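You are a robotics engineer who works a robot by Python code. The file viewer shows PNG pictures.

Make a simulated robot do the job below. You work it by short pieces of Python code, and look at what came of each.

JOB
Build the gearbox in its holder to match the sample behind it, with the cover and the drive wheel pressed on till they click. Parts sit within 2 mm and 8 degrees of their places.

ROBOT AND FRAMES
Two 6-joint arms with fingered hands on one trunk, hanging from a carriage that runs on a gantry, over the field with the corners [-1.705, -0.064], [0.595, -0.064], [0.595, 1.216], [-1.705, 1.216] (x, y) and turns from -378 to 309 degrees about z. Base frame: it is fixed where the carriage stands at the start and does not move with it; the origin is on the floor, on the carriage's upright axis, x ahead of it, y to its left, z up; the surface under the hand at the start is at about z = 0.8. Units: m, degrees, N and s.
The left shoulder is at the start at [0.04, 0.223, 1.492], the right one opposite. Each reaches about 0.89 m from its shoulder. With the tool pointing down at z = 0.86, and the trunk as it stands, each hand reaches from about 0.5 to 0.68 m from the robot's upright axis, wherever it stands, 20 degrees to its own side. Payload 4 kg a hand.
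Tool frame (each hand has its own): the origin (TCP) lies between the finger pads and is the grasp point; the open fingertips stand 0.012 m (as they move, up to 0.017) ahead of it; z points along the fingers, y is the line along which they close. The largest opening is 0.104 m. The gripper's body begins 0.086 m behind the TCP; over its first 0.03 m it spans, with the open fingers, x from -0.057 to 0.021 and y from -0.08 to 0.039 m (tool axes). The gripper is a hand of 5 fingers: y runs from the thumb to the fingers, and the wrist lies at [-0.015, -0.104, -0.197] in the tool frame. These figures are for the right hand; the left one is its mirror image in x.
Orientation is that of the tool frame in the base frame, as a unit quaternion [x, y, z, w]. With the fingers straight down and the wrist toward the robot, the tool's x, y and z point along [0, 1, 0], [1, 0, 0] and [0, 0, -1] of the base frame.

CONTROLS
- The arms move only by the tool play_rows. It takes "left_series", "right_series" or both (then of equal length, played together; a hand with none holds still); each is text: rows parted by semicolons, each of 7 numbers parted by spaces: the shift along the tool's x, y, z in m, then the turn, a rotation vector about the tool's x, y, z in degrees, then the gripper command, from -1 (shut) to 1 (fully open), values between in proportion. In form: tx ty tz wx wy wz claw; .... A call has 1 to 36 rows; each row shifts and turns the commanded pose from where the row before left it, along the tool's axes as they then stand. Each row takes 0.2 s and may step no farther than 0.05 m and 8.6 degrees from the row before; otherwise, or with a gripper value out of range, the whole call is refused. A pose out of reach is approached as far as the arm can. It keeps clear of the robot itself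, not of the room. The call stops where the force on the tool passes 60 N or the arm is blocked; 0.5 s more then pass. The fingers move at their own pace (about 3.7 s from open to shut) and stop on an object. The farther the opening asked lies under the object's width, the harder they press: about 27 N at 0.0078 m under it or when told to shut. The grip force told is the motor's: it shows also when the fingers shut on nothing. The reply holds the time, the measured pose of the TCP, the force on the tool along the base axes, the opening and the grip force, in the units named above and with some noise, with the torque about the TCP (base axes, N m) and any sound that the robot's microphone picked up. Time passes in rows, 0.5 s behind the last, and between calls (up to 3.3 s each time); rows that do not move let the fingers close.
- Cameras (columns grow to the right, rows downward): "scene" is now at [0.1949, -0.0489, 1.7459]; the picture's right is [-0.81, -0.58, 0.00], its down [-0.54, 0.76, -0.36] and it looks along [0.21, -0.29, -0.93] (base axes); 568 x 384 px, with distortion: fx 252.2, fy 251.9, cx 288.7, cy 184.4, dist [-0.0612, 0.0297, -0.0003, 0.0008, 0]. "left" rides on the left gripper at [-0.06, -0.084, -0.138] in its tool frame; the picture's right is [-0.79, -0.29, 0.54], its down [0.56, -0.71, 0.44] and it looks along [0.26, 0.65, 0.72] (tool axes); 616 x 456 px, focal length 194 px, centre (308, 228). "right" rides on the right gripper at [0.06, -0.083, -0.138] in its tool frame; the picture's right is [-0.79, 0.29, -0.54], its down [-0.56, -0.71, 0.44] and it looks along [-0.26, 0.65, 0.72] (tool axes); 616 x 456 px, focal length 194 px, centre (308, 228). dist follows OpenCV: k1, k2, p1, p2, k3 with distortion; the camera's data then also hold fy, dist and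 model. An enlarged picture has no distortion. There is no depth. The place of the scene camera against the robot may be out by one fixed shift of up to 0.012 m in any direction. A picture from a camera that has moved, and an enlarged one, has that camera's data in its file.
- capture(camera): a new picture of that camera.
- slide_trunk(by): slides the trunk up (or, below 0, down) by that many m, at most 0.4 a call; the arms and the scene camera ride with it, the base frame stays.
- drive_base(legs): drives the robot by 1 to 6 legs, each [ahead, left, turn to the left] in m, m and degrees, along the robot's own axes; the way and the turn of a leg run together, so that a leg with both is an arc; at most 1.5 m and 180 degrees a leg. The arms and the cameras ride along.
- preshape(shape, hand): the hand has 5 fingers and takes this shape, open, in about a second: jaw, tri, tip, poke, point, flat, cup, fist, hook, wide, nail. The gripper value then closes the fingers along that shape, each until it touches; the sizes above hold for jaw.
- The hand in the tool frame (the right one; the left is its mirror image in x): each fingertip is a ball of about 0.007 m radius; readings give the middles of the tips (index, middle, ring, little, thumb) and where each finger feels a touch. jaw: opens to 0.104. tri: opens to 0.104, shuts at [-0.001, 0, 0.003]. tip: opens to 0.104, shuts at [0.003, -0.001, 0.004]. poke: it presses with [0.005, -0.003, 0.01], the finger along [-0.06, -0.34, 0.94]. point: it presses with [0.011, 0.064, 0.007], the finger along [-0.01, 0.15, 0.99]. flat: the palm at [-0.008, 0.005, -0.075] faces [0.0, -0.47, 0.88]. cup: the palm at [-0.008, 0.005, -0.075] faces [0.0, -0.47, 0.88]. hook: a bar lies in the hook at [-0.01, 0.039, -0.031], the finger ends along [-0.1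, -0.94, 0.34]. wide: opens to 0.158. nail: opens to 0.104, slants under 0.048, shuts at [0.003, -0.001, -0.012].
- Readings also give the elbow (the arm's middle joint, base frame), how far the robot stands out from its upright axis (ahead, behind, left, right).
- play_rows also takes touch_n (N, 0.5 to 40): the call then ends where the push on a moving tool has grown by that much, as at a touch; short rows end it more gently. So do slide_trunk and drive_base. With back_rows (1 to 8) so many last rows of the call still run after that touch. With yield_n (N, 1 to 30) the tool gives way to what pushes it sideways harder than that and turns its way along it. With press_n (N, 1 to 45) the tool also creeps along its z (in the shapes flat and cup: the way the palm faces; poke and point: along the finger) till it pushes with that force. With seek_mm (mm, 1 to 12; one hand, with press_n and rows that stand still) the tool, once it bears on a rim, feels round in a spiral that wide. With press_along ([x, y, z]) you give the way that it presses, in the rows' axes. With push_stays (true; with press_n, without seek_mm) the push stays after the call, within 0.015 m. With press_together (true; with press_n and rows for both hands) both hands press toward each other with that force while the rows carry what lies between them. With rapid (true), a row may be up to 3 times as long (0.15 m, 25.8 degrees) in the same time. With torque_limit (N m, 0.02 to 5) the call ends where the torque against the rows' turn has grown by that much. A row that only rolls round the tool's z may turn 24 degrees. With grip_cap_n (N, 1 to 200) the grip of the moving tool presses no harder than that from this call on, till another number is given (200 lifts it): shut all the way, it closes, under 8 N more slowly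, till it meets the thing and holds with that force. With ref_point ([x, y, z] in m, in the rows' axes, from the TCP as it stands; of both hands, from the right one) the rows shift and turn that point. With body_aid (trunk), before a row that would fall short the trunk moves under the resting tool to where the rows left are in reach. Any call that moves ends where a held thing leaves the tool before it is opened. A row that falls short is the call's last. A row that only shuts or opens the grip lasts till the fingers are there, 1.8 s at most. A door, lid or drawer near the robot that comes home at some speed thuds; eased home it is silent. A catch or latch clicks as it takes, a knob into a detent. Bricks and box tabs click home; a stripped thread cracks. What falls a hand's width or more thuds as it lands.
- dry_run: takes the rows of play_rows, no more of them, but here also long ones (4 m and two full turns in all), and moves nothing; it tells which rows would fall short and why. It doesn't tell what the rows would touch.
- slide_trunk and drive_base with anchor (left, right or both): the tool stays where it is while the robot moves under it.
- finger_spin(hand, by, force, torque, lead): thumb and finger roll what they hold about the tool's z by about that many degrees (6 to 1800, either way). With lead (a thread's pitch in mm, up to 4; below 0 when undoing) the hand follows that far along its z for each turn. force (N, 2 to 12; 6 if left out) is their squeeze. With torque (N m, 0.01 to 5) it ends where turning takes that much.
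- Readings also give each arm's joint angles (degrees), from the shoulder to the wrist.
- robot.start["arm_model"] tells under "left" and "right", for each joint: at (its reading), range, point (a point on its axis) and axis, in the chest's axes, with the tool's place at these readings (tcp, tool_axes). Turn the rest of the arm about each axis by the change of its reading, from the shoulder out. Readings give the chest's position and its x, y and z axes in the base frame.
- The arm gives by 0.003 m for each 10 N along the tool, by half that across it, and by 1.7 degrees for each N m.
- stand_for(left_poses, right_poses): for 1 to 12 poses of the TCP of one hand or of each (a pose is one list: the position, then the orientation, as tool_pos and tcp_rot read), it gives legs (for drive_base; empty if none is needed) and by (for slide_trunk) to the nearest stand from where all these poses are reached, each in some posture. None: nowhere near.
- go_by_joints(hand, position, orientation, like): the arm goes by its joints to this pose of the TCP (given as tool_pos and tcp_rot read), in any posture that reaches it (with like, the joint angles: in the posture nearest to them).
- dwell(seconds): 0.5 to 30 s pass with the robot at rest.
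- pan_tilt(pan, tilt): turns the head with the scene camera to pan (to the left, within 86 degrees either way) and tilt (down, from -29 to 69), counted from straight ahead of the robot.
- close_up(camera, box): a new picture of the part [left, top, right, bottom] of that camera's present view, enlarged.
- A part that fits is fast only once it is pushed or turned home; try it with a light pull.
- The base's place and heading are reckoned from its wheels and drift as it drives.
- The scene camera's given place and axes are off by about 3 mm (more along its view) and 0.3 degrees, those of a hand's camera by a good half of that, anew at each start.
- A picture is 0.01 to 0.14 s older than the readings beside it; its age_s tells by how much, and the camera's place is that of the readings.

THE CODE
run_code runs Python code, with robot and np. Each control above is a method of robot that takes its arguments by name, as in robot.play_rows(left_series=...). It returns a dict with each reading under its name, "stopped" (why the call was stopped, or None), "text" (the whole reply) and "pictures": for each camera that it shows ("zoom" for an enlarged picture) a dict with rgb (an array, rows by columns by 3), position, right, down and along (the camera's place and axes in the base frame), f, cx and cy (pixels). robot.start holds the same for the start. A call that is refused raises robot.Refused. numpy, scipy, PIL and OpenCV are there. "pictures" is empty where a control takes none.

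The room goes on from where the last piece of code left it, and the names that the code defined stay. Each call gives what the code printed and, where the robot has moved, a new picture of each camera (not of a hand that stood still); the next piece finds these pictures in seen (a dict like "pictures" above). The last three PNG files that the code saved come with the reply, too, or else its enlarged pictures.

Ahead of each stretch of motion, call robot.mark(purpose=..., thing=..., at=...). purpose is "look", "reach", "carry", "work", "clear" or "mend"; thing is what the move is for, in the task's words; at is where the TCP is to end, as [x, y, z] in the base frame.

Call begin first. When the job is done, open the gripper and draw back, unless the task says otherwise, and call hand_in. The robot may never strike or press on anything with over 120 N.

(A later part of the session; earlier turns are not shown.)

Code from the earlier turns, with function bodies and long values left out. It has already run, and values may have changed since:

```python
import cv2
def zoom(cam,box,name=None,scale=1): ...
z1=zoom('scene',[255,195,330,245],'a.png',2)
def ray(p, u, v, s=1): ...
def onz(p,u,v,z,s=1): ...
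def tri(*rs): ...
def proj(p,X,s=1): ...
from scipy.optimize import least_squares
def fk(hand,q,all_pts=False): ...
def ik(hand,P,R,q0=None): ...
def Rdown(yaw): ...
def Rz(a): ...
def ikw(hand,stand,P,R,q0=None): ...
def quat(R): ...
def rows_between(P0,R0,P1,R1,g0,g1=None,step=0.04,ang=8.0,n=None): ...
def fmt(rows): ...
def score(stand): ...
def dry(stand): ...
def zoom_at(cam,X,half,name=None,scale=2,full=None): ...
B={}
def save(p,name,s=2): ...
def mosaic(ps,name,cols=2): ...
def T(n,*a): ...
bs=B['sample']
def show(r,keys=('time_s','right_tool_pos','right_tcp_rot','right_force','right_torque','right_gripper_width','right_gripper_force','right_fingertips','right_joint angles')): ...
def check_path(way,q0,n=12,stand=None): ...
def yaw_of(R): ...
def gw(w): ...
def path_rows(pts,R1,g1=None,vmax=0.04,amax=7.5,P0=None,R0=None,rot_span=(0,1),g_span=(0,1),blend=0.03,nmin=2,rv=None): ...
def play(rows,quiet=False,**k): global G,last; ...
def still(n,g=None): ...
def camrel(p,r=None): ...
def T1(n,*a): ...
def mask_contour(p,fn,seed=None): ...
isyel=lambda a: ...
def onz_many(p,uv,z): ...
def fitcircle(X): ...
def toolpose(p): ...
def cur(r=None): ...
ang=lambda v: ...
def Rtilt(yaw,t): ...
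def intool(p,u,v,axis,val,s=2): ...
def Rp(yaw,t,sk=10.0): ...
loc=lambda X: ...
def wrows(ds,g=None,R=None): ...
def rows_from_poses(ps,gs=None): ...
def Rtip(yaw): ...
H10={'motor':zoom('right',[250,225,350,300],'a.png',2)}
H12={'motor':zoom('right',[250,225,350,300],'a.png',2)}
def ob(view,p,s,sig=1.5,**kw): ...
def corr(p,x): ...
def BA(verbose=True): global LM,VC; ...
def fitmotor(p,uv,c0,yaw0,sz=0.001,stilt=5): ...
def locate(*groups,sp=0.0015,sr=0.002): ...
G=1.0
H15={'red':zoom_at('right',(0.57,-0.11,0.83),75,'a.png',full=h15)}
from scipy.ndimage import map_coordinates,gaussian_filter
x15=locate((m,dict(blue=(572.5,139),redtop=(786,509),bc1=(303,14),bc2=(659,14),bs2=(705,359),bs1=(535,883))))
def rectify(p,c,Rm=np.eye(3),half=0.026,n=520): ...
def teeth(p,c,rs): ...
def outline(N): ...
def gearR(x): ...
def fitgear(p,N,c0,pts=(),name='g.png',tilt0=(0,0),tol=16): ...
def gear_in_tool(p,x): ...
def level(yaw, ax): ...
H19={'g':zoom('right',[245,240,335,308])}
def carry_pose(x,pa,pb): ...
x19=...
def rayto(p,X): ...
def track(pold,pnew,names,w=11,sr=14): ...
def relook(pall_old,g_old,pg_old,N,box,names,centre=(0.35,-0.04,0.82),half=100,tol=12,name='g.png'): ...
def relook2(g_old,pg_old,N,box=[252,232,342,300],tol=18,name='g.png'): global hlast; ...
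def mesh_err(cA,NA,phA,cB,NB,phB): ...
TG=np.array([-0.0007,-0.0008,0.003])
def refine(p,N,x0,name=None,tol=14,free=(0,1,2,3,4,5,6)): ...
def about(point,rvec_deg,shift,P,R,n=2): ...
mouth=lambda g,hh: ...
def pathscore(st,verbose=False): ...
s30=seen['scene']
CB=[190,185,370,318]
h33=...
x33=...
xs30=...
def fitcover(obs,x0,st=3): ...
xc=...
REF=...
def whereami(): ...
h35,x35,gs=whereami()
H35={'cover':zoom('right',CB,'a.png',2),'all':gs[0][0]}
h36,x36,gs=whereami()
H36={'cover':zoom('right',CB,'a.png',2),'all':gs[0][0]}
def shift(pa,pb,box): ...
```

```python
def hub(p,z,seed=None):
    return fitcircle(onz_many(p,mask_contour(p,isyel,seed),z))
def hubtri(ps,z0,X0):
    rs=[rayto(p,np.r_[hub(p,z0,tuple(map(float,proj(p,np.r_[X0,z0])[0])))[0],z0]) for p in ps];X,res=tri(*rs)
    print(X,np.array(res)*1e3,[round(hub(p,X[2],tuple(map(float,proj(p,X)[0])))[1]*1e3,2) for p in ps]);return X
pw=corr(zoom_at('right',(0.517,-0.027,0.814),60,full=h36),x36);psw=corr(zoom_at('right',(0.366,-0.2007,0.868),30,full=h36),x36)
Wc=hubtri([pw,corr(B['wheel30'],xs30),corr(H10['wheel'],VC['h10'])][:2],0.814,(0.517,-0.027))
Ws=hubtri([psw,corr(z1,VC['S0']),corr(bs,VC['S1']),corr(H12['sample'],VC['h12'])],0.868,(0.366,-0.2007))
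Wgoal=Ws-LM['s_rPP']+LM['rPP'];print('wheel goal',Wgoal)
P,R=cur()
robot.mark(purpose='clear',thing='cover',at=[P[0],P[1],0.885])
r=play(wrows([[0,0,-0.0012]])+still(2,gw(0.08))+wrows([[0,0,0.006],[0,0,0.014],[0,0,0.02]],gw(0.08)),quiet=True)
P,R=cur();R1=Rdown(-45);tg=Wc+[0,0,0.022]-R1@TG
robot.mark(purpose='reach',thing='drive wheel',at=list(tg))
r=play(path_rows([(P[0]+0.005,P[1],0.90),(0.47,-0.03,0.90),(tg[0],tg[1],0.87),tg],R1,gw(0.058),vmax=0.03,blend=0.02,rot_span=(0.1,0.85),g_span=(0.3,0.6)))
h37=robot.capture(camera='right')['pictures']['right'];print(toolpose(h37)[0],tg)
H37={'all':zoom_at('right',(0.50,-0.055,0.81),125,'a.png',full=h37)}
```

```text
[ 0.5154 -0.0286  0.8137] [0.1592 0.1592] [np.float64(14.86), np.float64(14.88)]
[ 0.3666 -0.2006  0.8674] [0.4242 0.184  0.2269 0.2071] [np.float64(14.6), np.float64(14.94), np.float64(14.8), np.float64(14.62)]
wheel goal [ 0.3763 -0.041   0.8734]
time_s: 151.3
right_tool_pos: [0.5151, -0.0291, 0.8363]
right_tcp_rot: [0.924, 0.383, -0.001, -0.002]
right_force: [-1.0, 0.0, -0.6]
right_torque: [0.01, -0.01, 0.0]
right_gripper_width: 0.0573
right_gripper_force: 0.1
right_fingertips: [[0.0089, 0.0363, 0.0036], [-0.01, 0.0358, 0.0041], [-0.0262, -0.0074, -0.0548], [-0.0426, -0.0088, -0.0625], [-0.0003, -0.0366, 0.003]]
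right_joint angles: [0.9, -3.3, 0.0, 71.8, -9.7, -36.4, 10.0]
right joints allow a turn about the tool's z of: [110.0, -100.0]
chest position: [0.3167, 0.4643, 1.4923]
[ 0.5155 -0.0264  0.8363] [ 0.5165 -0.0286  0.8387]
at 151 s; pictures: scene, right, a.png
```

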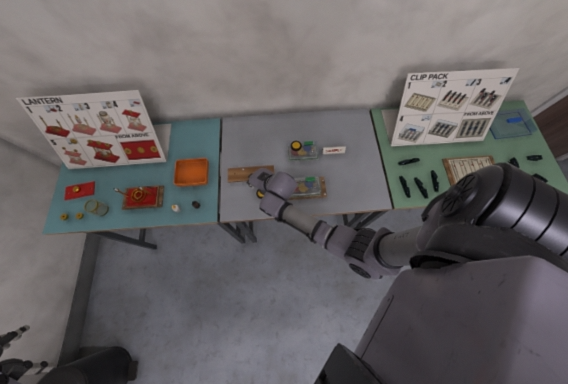

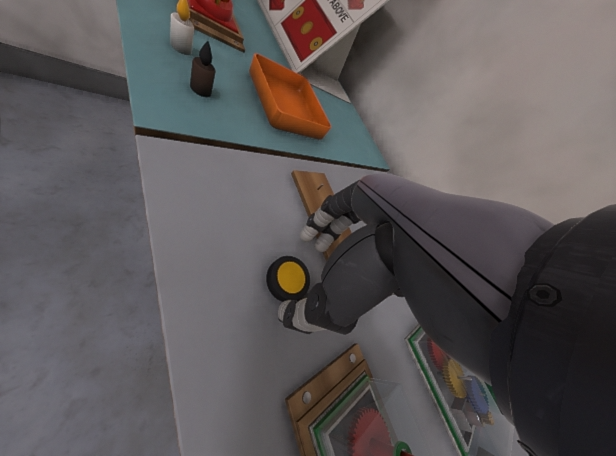

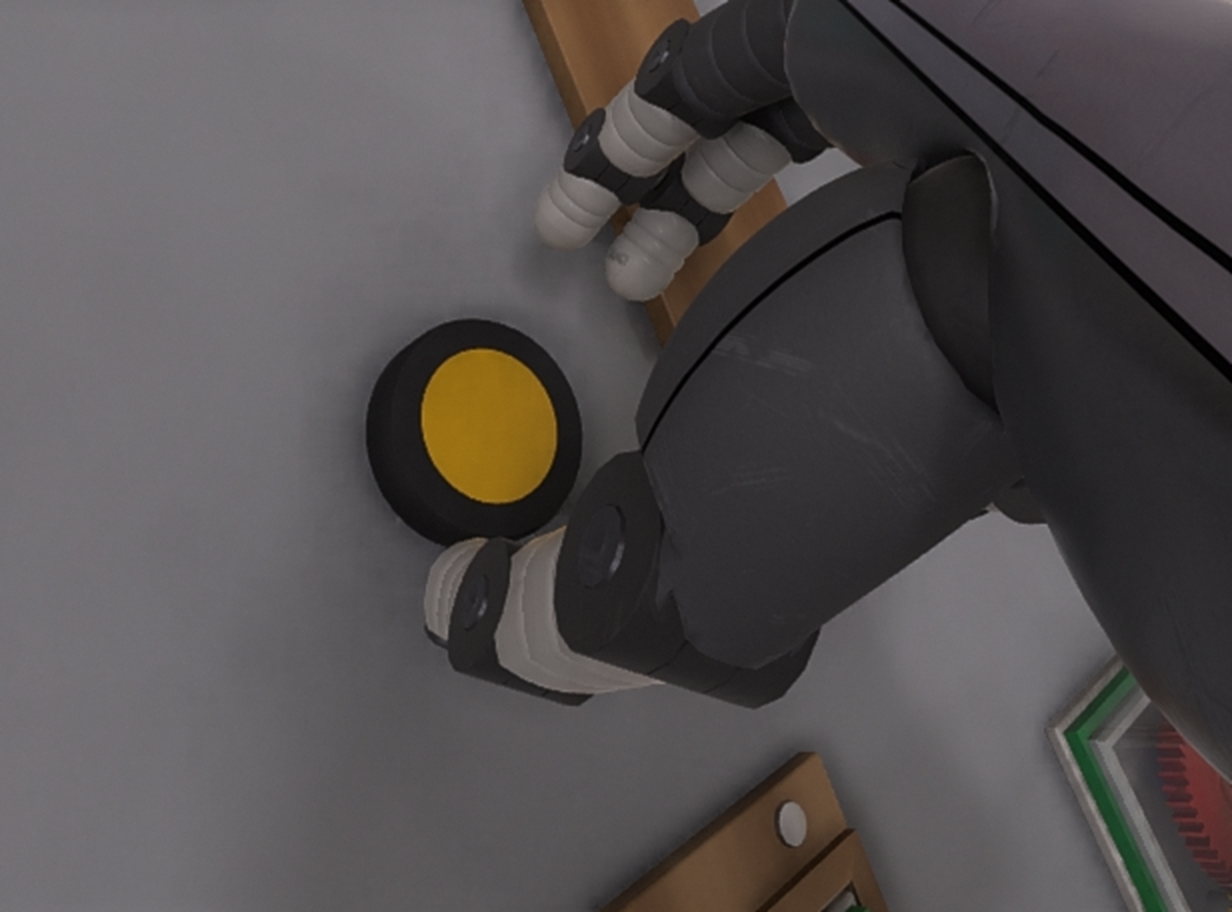

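```python
m=H37['all'];H37['b']=zoom_at('right',(0.635,-0.115,0.81),35,full=h37);H37['h']=zoom_at('right',(0.41,-0.035,0.81),65,full=h37)
tb=track(corr(H15['red'],x15),H37['b'],['bc1','bc2'],w=14,sr=20);th_=track(corr(H19['all'],x19),H37['h'],['sc1','sc2'],w=24,sr=20);print(list(tb),list(th_))
x37=locate((m,dict(sc1=(794,823),s_rPP=(1115,745))),(H37['b'],tb),(H37['h'],th_),sp=0.003)
REF_C=REF
REF=[(corr(m,x37),['sc1','s_rPP'],(0.41,-0.11,0.81),110),(corr(H37['b'],x37),['bc1','bc2'],(0.635,-0.115,0.81),60),(corr(H37['h'],x37),['sc2'],(0.41,-0.035,0.81),110)]
WB=[248,228,352,305]
pw=corr(zoom_at('right',Wc,45,full=h37),x37);cw,rw,sd=hub(pw,0.8139);print(cw,rw,sd)
P,R=toolpose(pw);tg=np.r_[cw,0.8135]-R1@[-0.0006,-0.0012,0];print(P,tg)
robot.mark(purpose='reach',thing='drive wheel',at=list(tg))
rows=path_rows([(tg[0],tg[1],0.828),tg+[0,0,0.003]],R1,gw(0.052),P0=P,R0=R,vmax=0.005,rot_span=(0,0.5))+wrows([[0,0,-0.001]]*4,gw(0.052),R1)
r=play(rows,touch_n=2)
h38,x38,gs=whereami();pw=corr(zoom('right',WB,'a.png',2),x38);P,R=toolpose(pw);print(P,hub(pw,0.8139),R.T@(np.r_[cw,0.8139]-P))
```

```text
['bc1', 'bc2'] ['sc1']
corr [ 0.64 -1.87  1.09] [ 0.03 -0.04  0.05] res [-0.1 -0.1 -1.2  1.1  0.7  0.9 -1.  -2.   1.4 -0.2]
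[ 0.5151 -0.0284] 0.014762105742073603 5.1993022970294776e-05
[ 0.5164 -0.0281  0.8374] [ 0.5164 -0.0288  0.8135]
time_s: 153.7
right_tool_pos: [0.5168, -0.0302, 0.8117]
right_tcp_rot: [0.924, 0.382, 0.001, 0.004]
right_force: [0.3, -0.2, 0.0]
right_torque: [-0.01, -0.03, -0.02]
right_gripper_width: 0.052
right_gripper_force: 0.0
right_fingertips: [[0.0088, 0.0333, 0.0042], [-0.01, 0.0326, 0.0036], [-0.0262, -0.0074, -0.0548], [-0.0426, -0.0088, -0.0625], [0.0006, -0.034, 0.0033]]
right_joint angles: [2.6, -3.1, 0.0, 64.1, -11.5, -29.9, 12.3]
right joints allow a turn about the tool's z of: [90.0, -90.0]
chest position: [0.3166, 0.4643, 1.4923]
corr [ 1.62 -0.73  0.47] [ 0.01 -0.01  0.03] res [-0.6  1.6 -0.3 -0.2 -0.  -0.1  0.8 -0.9]
[ 0.5173 -0.0293  0.8127] (array([ 0.5155, -0.029 ]), np.float64(0.014662895936195788), np.float64(0.00017381518561248563)) [-0.0009 -0.0021 -0.0012]
at 154 s; pictures: scene, right, a.png
```

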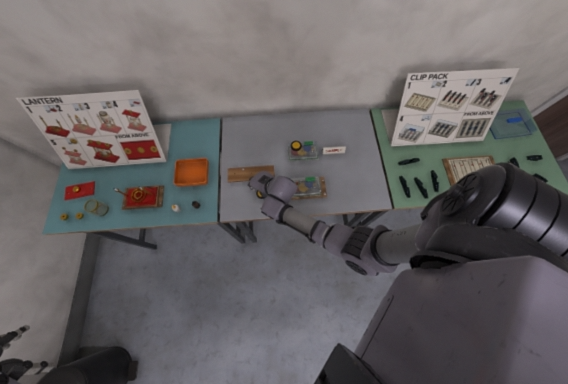

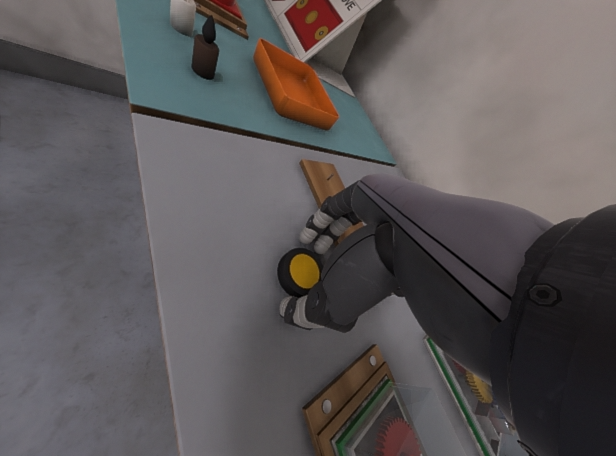

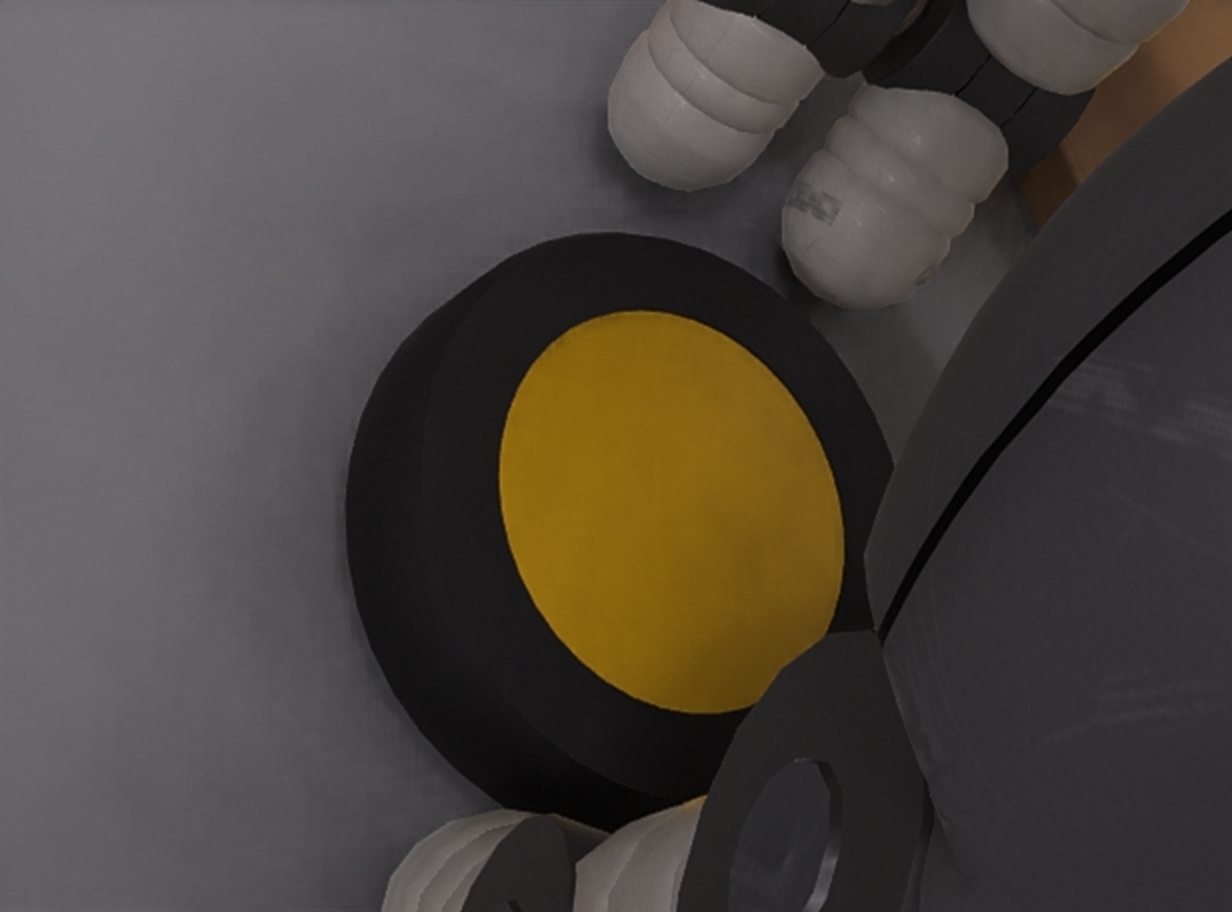

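```python
def hub_edges(p,c0):
    a=p['rgb'].astype(float);Y=a[...,0]*0.3+a[...,1]*0.6+a[...,2]*0.1;c=proj(p,c0)[0];pts=[]
    for t in np.linspace(0,2*np.pi,180,endpoint=False):
        e=proj(p,c0+0.0148*np.array([np.cos(t),np.sin(t),0]))[0];L=np.linalg.norm(e-c);d=(e-c)/L
        s=np.arange(0.7*L,1.3*L,0.25);v=map_coordinates(Y,[c[1]+s*d[1],c[0]+s*d[0]],order=1)
        g=-np.gradient(gaussian_filter(v,3));k=g.argmax()
        if 8<k<len(s)-8:pts.append(c+s[k]*d)
    return np.array(pts)
def fithub(p,c0,rad=None,zfix=None,tilt=None):
    uv=hub_edges(p,c0);D=((uv[:,0:1]-p['cx'])/p['f'])*p['right']+((uv[:,1:2]-p['cy'])/p['f'])*p['down']+p['along']
    def f(x):
        n=gearR(np.r_[x[:5],0])[:,2];c=x[:3]*1e-3;X=p['position']+D*(((c-p['position'])@n)/(D@n))[:,None]
        return np.r_[(np.linalg.norm(X-c,axis=1)*1e3-(x[5] if rad is None else rad))/0.03,[(x[2]-zfix)/0.3]*50 if zfix else [],(x[5]-14.8)*0.01]
    s=least_squares(f,np.r_[c0*1e3,0,0,14.8],loss='soft_l1');s=least_squares(f,s.x,loss='cauchy');print('hub',s.x.round(3),'med',np.median(abs(s.fun)).round(2));return s.x
w0=fithub(pw,np.r_[cw,0.8139],zfix=813.9);RH=w0[5]
robot.mark(purpose='carry',thing='drive wheel',at=list(P+[0,0,0.006]))
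r=play(still(4,-1)+wrows([[0,0,0.001],[0,0,0.002],[0,0,0.003]],-1),grip_cap_n=5)
h39,x39,gs=whereami();pw1=corr(zoom('right',WB,'a.png',2),x39)
w1=fithub(pw1,np.r_[cw,0.82],rad=RH);print(gear_in_tool(pw,np.r_[w0[:5],0]),gear_in_tool(pw1,np.r_[w1[:5],0]))
```

```text
hub [515.374 -29.056 813.901   0.573   0.167  14.845] med 0.43
time_s: 156.2
right_tool_pos: [0.5173, -0.0296, 0.8175]
right_tcp_rot: [0.924, 0.382, 0.0, 0.004]
right_force: [-0.1, -0.1, 0.2]
right_torque: [-0.02, -0.01, 0.01]
right_gripper_width: 0.0373
right_gripper_force: 5.0
right_fingertips: [[0.0075, 0.0237, 0.0045], [-0.0099, 0.0253, 0.004], [-0.0269, -0.0054, -0.0636], [-0.0438, -0.0081, -0.0692], [0.0, -0.0279, 0.0024]]
right_touch: [[0.0062, 0.0186, 0.0032], [-0.0094, 0.0191, 0.0038], -, -, [-0.0008, -0.021, 0.0029]]
right_joint angles: [2.2, -3.1, 0.0, 66.0, -11.1, -31.2, 11.8]
right joints allow a turn about the tool's z of: [100.0, -90.0]
chest position: [0.3167, 0.4643, 1.4923]
corr [1.16 0.71 0.26] [-0.01 -0.06 -0.05] res [-0.5 -0.   0.2 -0.3  0.3  0.2 -0.1  0.1]
hub [515.104 -29.109 820.206   1.278  -0.87   14.8  ] med 0.63
(array([-1.15, -1.52, -1.19]), array([-0.007,  0.014, -1.   ])) (array([-1.48, -1.19, -1.37]), array([-0.028,  0.01 , -1.   ]))
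at 156 s; pictures: scene, right, a.png
```

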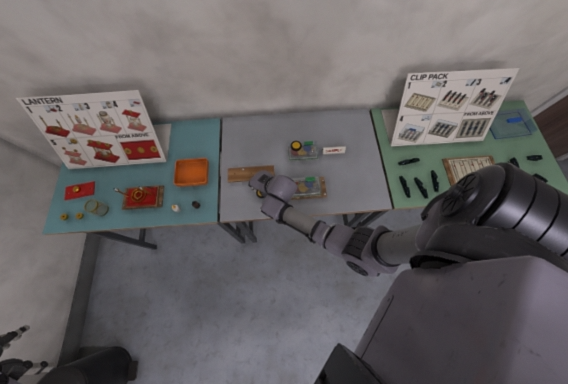

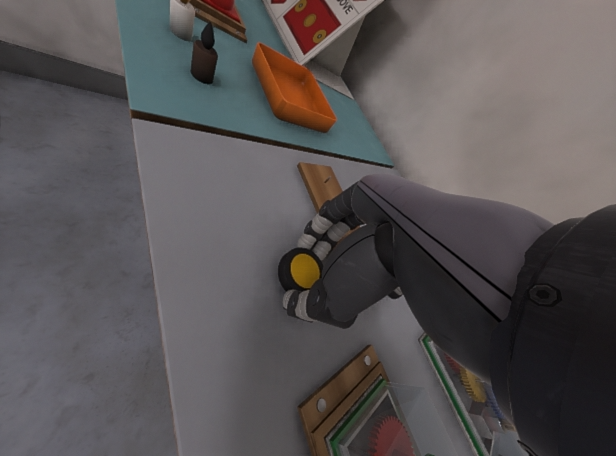

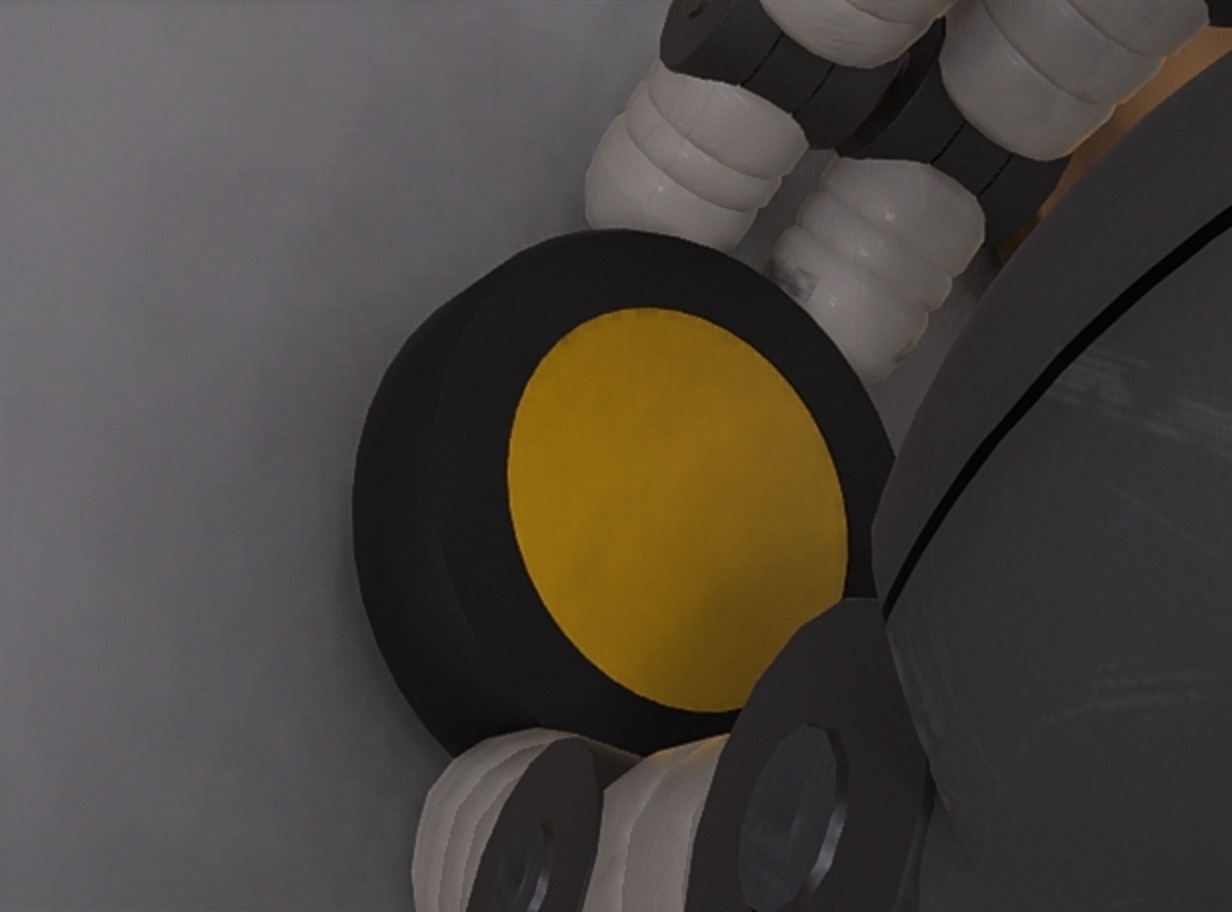

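```python
P,R=toolpose(pw1);R1=level(-45,[-0.024,0.005,-1])
AX=np.array([0.3763,-0.0411,0.8697])
tg=AX+[0,0,0.0045+0.012]-R1@np.array([-0.0015,-0.0012,-0.0013])
robot.mark(purpose='carry',thing='drive wheel',at=list(tg))
r=play(path_rows([(P[0]-0.005,P[1],0.85),(0.44,-0.036,0.897),(tg[0],tg[1],0.899),tg],R1,P0=P,R0=R,vmax=0.018,blend=0.02))
h40=robot.capture(camera='right')['pictures']['right'];print(toolpose(h40)[0],tg)
H40={'w':zoom('right',WB,'b.png',2)}
H40['all']=zoom_at('right',(0.345,-0.04,0.82),125,'a.png',full=h40)
B['hand40']=zoom_at('scene',(0.37,-0.04,0.845),20,'c.png',full=s30)
```

```text
time_s: 159.5
right_tool_pos: [0.3763, -0.0423, 0.8846]
right_tcp_rot: [0.923, 0.384, -0.009, 0.005]
right_force: [-0.6, 0.6, 0.1]
right_torque: [-0.01, 0.0, 0.02]
right_gripper_width: 0.0374
right_gripper_force: 4.6
right_fingertips: [[0.0087, 0.0252, 0.0043], [-0.0099, 0.0253, 0.004], [-0.0269, -0.0054, -0.0636], [-0.0438, -0.0081, -0.0692], [0.0, -0.0279, 0.0024]]
right_touch: [[0.0057, 0.0191, 0.0048], [-0.0087, 0.0199, 0.004], -, -, [-0.0018, -0.0222, 0.0031]]
right_joint angles: [-18.0, 11.8, 0.0, 97.0, 4.3, -42.2, 10.0]
right joints allow a turn about the tool's z of: [170.0, -170.0]
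chest position: [0.3166, 0.4643, 1.4923]
[ 0.3763 -0.0419  0.885 ] [ 0.3782 -0.0409  0.8849]
at 159 s; pictures: scene, right, b.png, a.png, c.png
```

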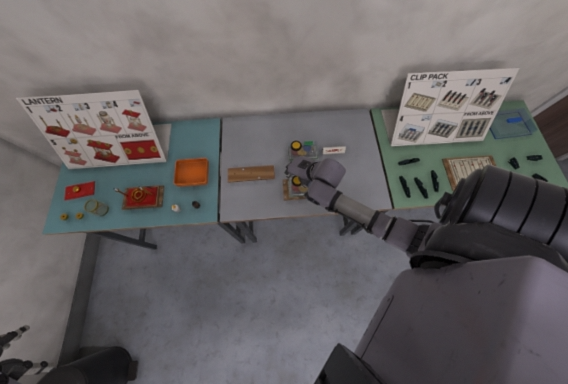

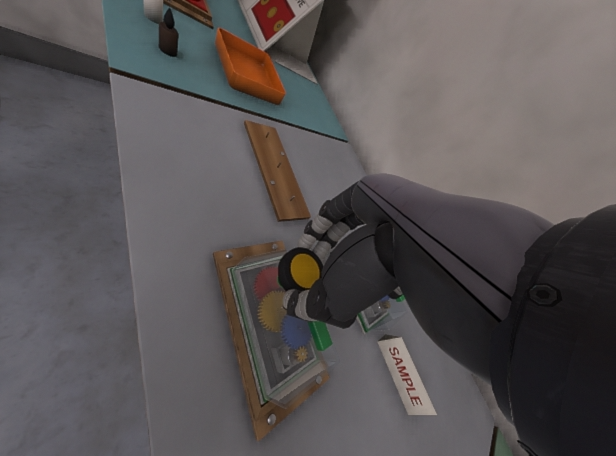

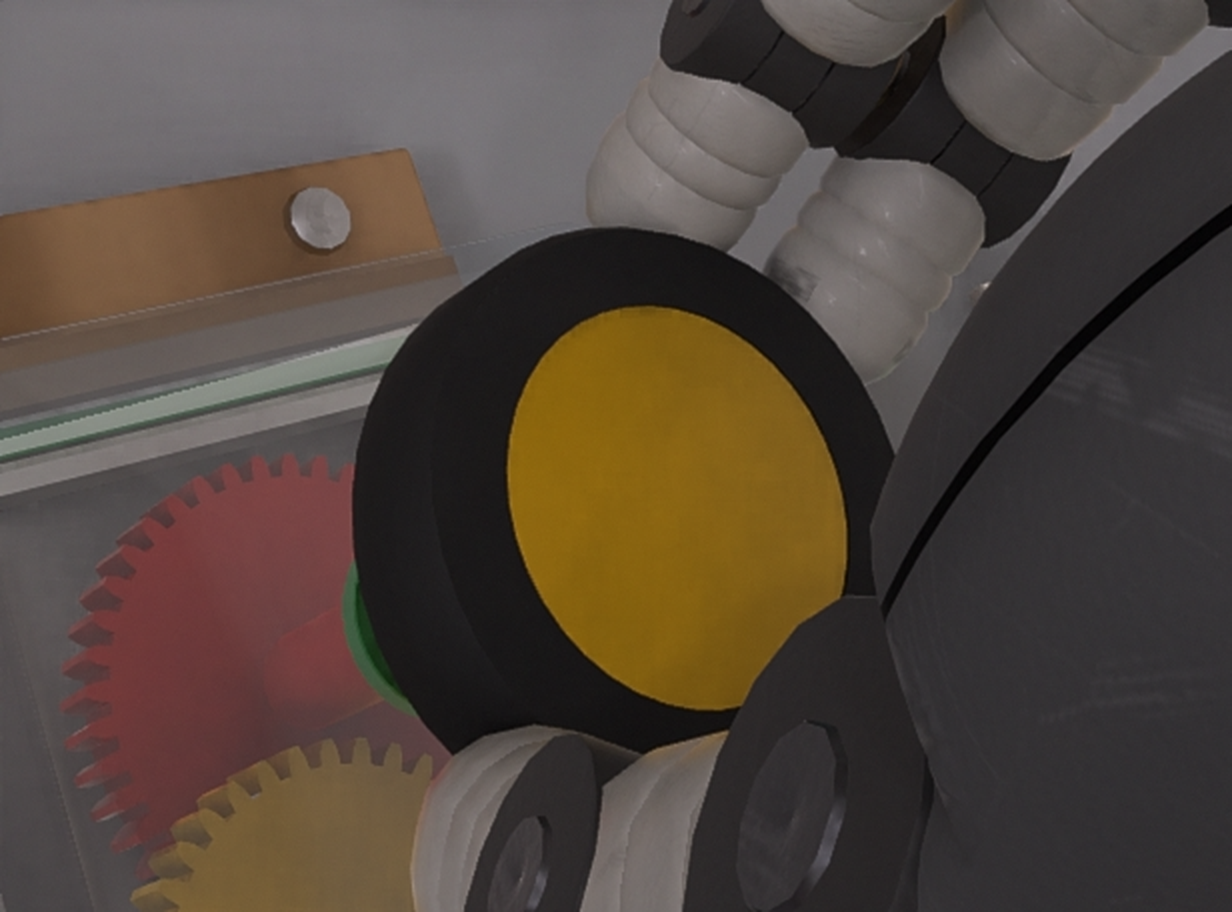

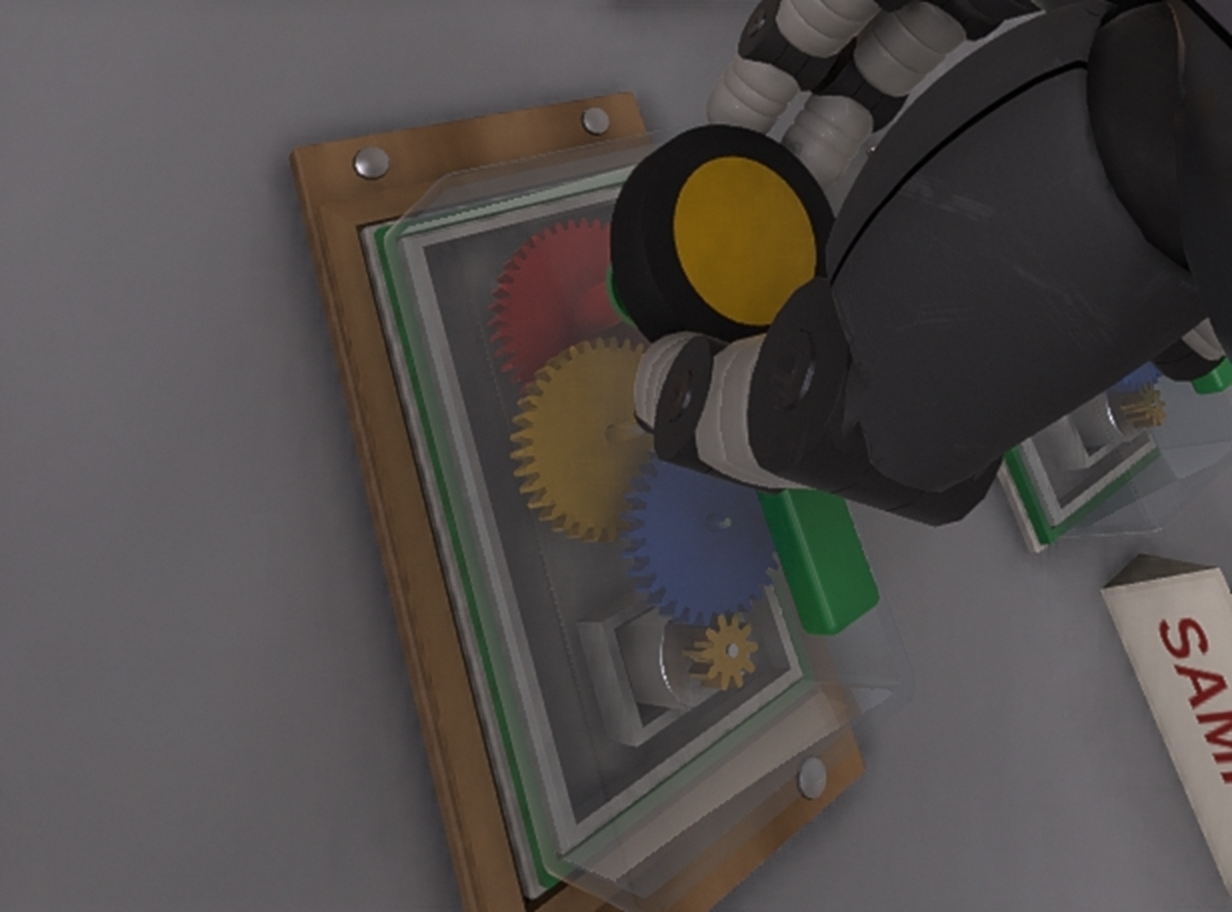

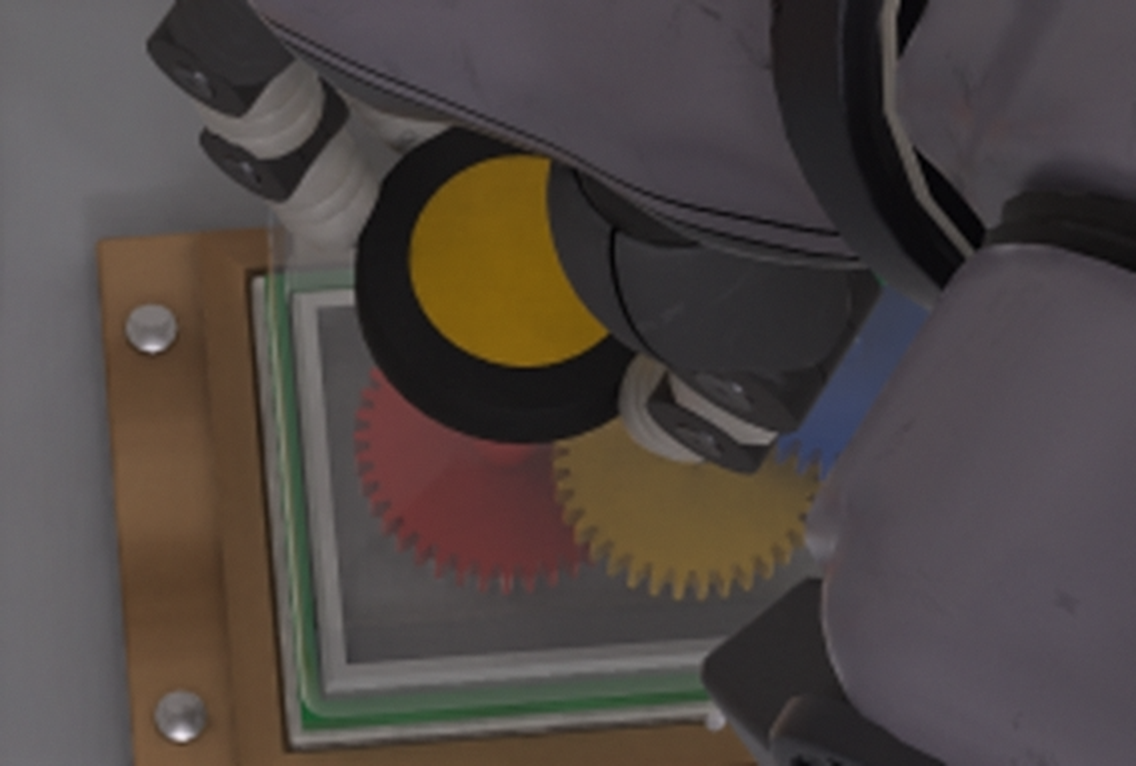

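```python
m=H40['all']
x40=locate((m,dict(sc2=(373,162),sc1=(597,120),sc3=(813,778),rPP=(423,247),rMP=(577,824),rMM=(791,668),kMP=(638,745),pb=(728,522),s_rMP=(1059,503),plPP=(361,228))),sp=0.003,sr=0.002)
xs40=locate((B['hand40'],dict(sc1=(151,328),sc2=(181,716),rPM=(318,309),rPP=(347,663),plPM=(251,276),plPP=(289,748))),sp=0.003,sr=0.001)
pw2=corr(H40['w'],x40);g0=carry_pose(np.r_[w1[:5],0,0],pw1,pw2);print(g0)
w2=fithub(pw2,g0[:3]*1e-3,rad=RH)
cs=corr(B['hand40'],xs40);ws=fithub(cs,w2[:3]*1e-3,zfix=w2[2])
print(tri(rayto(pw2,w2[:3]*1e-3),rayto(cs,ws[:3]*1e-3)))
print('red gear');refine(pw2,40,np.array([376.3,-41.2,825.7,0,0,4.5,1]),free=(0,1,5,6),tol=10);refine(cs,40,np.array([376.3,-41.2,825.7,0,0,4.5,1]),free=(0,1,5,6),tol=10)
print('mouth',mouth(np.r_[w2[:5],0],0.0118),'axle',AX,'motor',onz(corr(m,x40),733,650,0.8466,2))
REF=[(corr(m,x40),['sc1','sc2','sc3','rPP','rMP','rMM','kMP','s_rMP','plPP'],(0.345,-0.04,0.82),125)]
```

```text
corr [ 1.31 -0.1  -0.34] [-0.01 -0.01 -0.09] res [-0.8 -0.6 -0.5 -0.7 -0.4 -1.2  0.4 -0.1  0.7 -0.4 -0.4 -0.4 -0.2  0.6 -0.2 -0.1  0.6  2.8  0.1  0.4]
corr [-1.2   0.15  1.33] [-0.    0.01  0.01] res [-0.6  0.5 -0.6  0.6 -0.5 -0.8  0.7  0.2  0.1  0.4  0.8 -0.4]
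[375.6311 -42.2532 886.0706   0.6784  -0.0144  -0.0572   0.    ]
hub [375.759 -42.251 886.085   0.695  -0.02   14.8  ] med 0.64
hub [375.857 -42.757 886.085   0.179  -0.904  14.853] med 1.07
(array([ 0.3758, -0.0432,  0.8849]), [np.float64(5.617230645273711e-05), np.float64(5.6172306452608214e-05)])
red gear
gear [376.3  -41.04 825.7    0.     0.     4.43   0.72] score 0.24
gear [377.31 -41.99 825.7    0.     0.     0.8   -1.69] score 0.01
mouth [ 0.3758 -0.0421  0.8743] axle [ 0.3763 -0.0411  0.8697] motor [ 0.3098 -0.0372  0.8466]
at 159 s; pictures: none, as the robot has not moved
```

```python
print(AX, w2, WB, RH, G)
print(cur())
```

```text
[ 0.3763 -0.0411  0.8697] [375.7588 -42.2514 886.0849   0.6952  -0.0198  14.8   ] [248, 228, 352, 305] 14.845314513605016 -1.0
(array([ 0.3763, -0.0419,  0.885 ]), array([[ 0.7071,  0.707 , -0.0125],
       [ 0.7068, -0.7073, -0.0146],
       [-0.0191,  0.0015, -0.9998]]))
at 159 s; pictures: none, as the robot has not moved
```

```python
h,x,gs=whereami()
pw3=corr(zoom('right',WB,'a.png',1),x)
w3=fithub(pw3,w2[:3]*1e-3,rad=RH)
print(mouth(np.r_[w3[:5],0],0.0118), toolpose(corr(h,x))[0], toolpose(h)[0])
save(h,'b.png') if 'save' in globals() else None
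sc=robot.capture(camera='scene')['pictures']['scene']
z=zoom_at('scene',AX,30,'c.png',full=sc)
```

```text
corr [ 1.24 -0.14 -0.28] [-0.01 -0.01 -0.05] res [-0.  -0.1  0.1  0.1 -0.1  0.1  0.2 -0.1 -0.3 -0.1 -0.1  0.   0.2 -0.1  0.2  0.3  0.  -0. ]
hub [375.764 -42.252 886.166   0.707   0.027  14.8  ] med 0.73
[ 0.3758 -0.0421  0.8744] [ 0.3775 -0.0421  0.8847] [ 0.3763 -0.0419  0.885 ]
at 159 s; pictures: a.png, b.png, c.png
```

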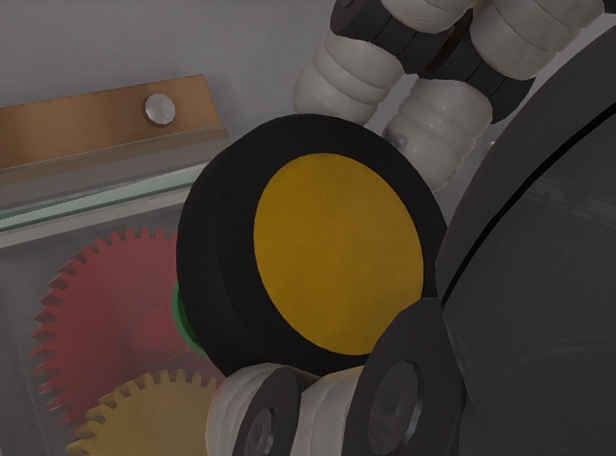

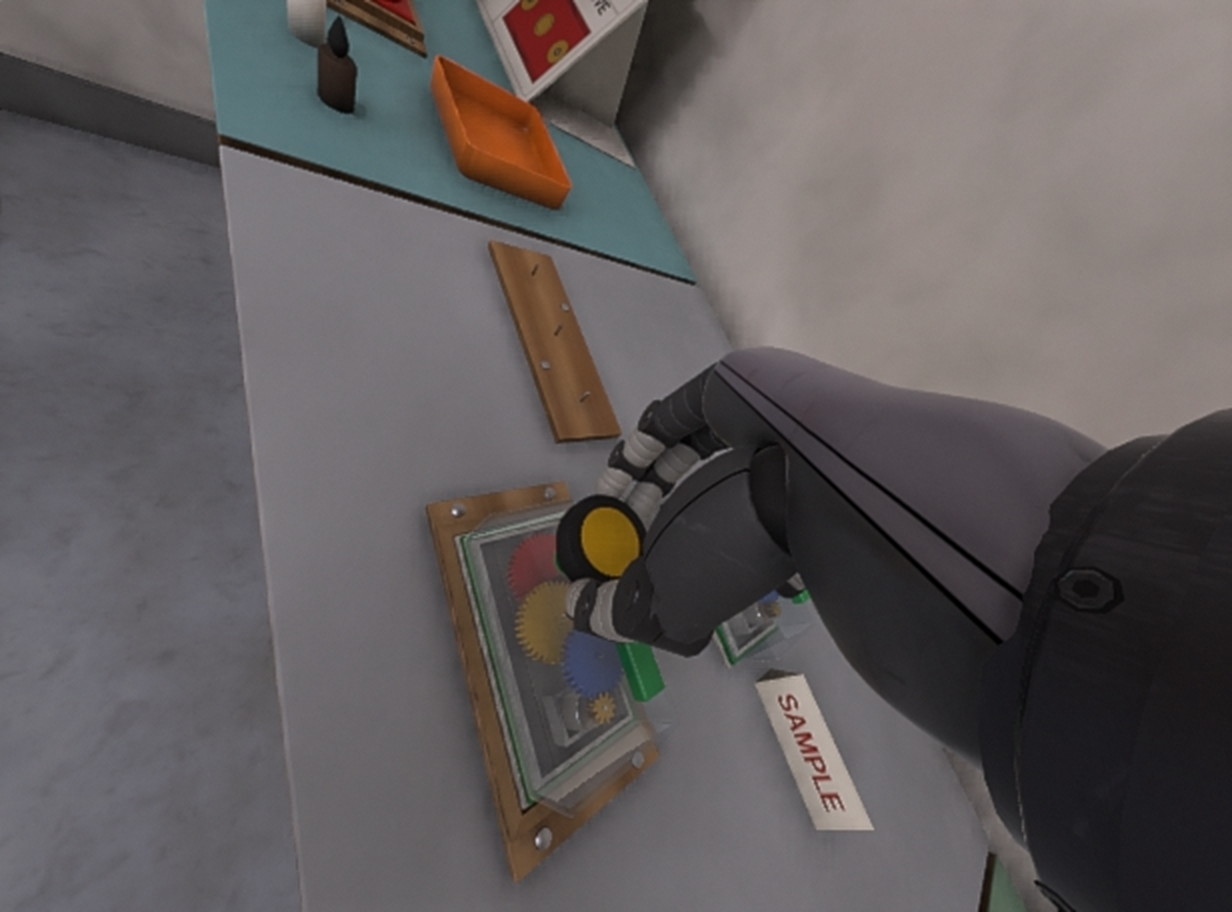

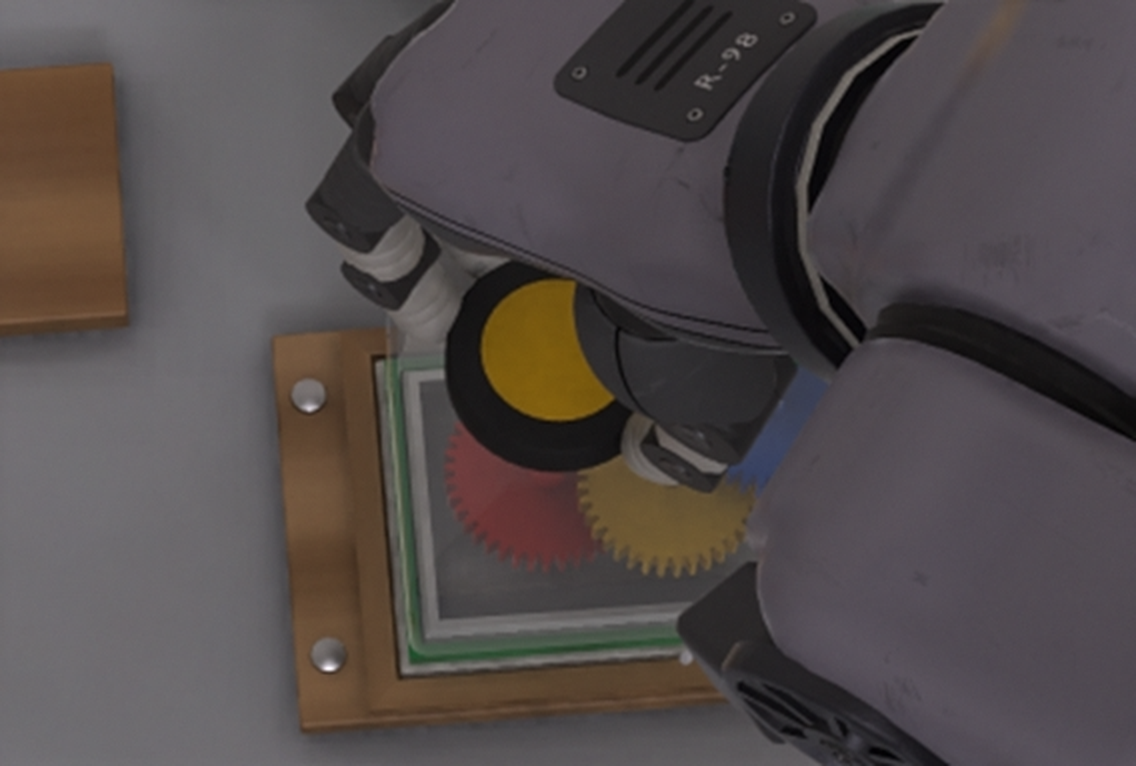

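```python
robot.mark(purpose='carry',thing='drive wheel',at=[0.3781,-0.0408,0.8823])
r=play(wrows([[0.00025,0.00065,-0.00125]]*2),touch_n=3)
h,x,gs=whereami()
pw3=corr(zoom('right',WB,'a.png',1),x)
w3=fithub(pw3,w2[:3]*1e-3+[0.0005,0.0013,-0.0025],rad=RH)
print(mouth(np.r_[w3[:5],0],0.0118), toolpose(corr(h,x))[0], toolpose(h)[0])
```

```text
time_s: 160.1
right_tool_pos: [0.3766, -0.0415, 0.8833]
right_tcp_rot: [0.923, 0.384, -0.009, 0.005]
right_force: [-0.7, 0.1, -0.3]
right_torque: [0.02, -0.01, -0.02]
right_gripper_width: 0.0374
right_gripper_force: 5.1
right_fingertips: [[0.0087, 0.0252, 0.0043], [-0.0099, 0.0253, 0.004], [-0.0269, -0.0054, -0.0636], [-0.0438, -0.0081, -0.0692], [0.0, -0.0279, 0.0024]]
right_touch: [[0.0064, 0.0191, 0.0033], [-0.0091, 0.019, 0.0042], -, -, [-0.0006, -0.0216, 0.0039]]
right_joint angles: [-18.0, 11.6, 0.0, 96.7, 4.0, -41.9, 9.9]
right joints allow a turn about the tool's z of: [170.0, -170.0]
chest position: [0.3167, 0.4644, 1.4923]
corr [ 0.77  0.65 -0.57] [ 0.01 -0.02 -0.04] res [-0.  -0.1  0.1  0.  -0.1 -0.2  0.  -0.2 -0.  -0.1  0.1  0.2 -0.1  0.1 -0.2  0.3  0.1 -0.1]
hub [376.357 -41.171 884.465   0.671   0.028  14.8  ] med 0.67
[ 0.3764 -0.041   0.8727] [ 0.3781 -0.041   0.883 ] [ 0.3774 -0.0417  0.8836]
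at 160 s; pictures: scene, a.png
```

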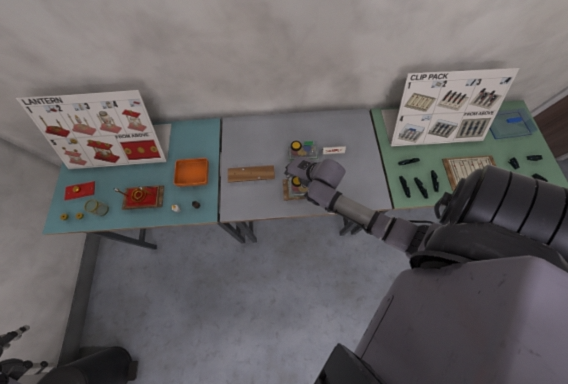

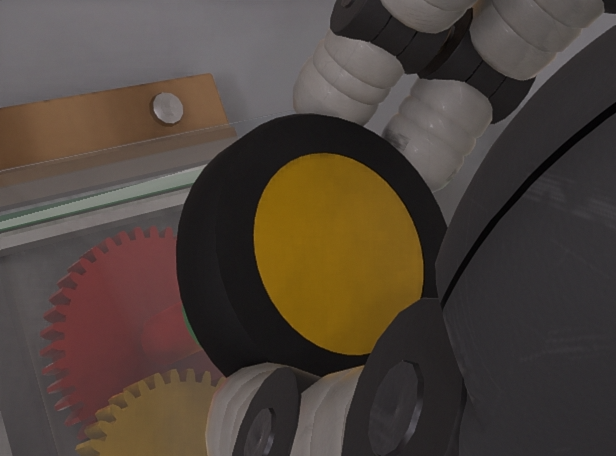

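```python
robot.mark(purpose='work',thing='drive wheel',at=[0.3781,-0.0408,0.872])
r=play(wrows([[0,0.00015,-0.0008]]*2+[[0,0,-0.0008]]*11),touch_n=3)
print(r['stopped'])
h,x,gs=whereami()
pw4=corr(zoom('right',WB,'a.png',1),x)
g0=carry_pose(np.r_[w3[:5],0,0],pw3,pw4);print(g0)
w4=fithub(pw4,g0[:3]*1e-3,rad=RH)
print(mouth(np.r_[w4[:5],0],0.0118), toolpose(corr(h,x))[0], toolpose(h)[0])
```

```text
time_s: 162.9
right_tool_pos: [0.3778, -0.0424, 0.8728]
right_tcp_rot: [0.923, 0.384, -0.009, 0.005]
right_force: [0.5, -0.8, 1.7]
right_torque: [0.01, -0.01, 0.02]
right_gripper_width: 0.0365
right_gripper_force: 5.1
right_fingertips: [[0.0087, 0.0252, 0.0043], [-0.0099, 0.0253, 0.004], [-0.0269, -0.0054, -0.0636], [-0.0438, -0.0081, -0.0692], [0.0, -0.0279, 0.0024]]
right_touch: [[0.0061, 0.019, 0.0041], [-0.009, 0.0198, 0.0041], -, -, [0.0, -0.0224, 0.0036]]
right_joint angles: [-17.3, 11.0, 0.0, 94.4, 3.8, -40.2, 9.5]
right joints allow a turn about the tool's z of: [170.0, -170.0]
chest position: [0.3167, 0.4642, 1.4924]
None
corr [ 0.59 -0.39  0.46] [-0.   -0.02 -0.06] res [ 0.1  0.   0.1 -0.2  0.3 -0.2 -0.2 -0.   0.   0.1 -0.1  0.  -0.   0.3 -0.  -0. ]
[376.8312 -40.8479 874.2986   0.6108   0.0498   0.0577   0.    ]
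hub [376.937 -40.841 874.426   0.701   0.471  14.8  ] med 0.69
[ 0.3768 -0.0407  0.8626] [ 0.3786 -0.0407  0.8729] [ 0.3781 -0.0403  0.8724]
at 163 s; pictures: scene, right, a.png
```

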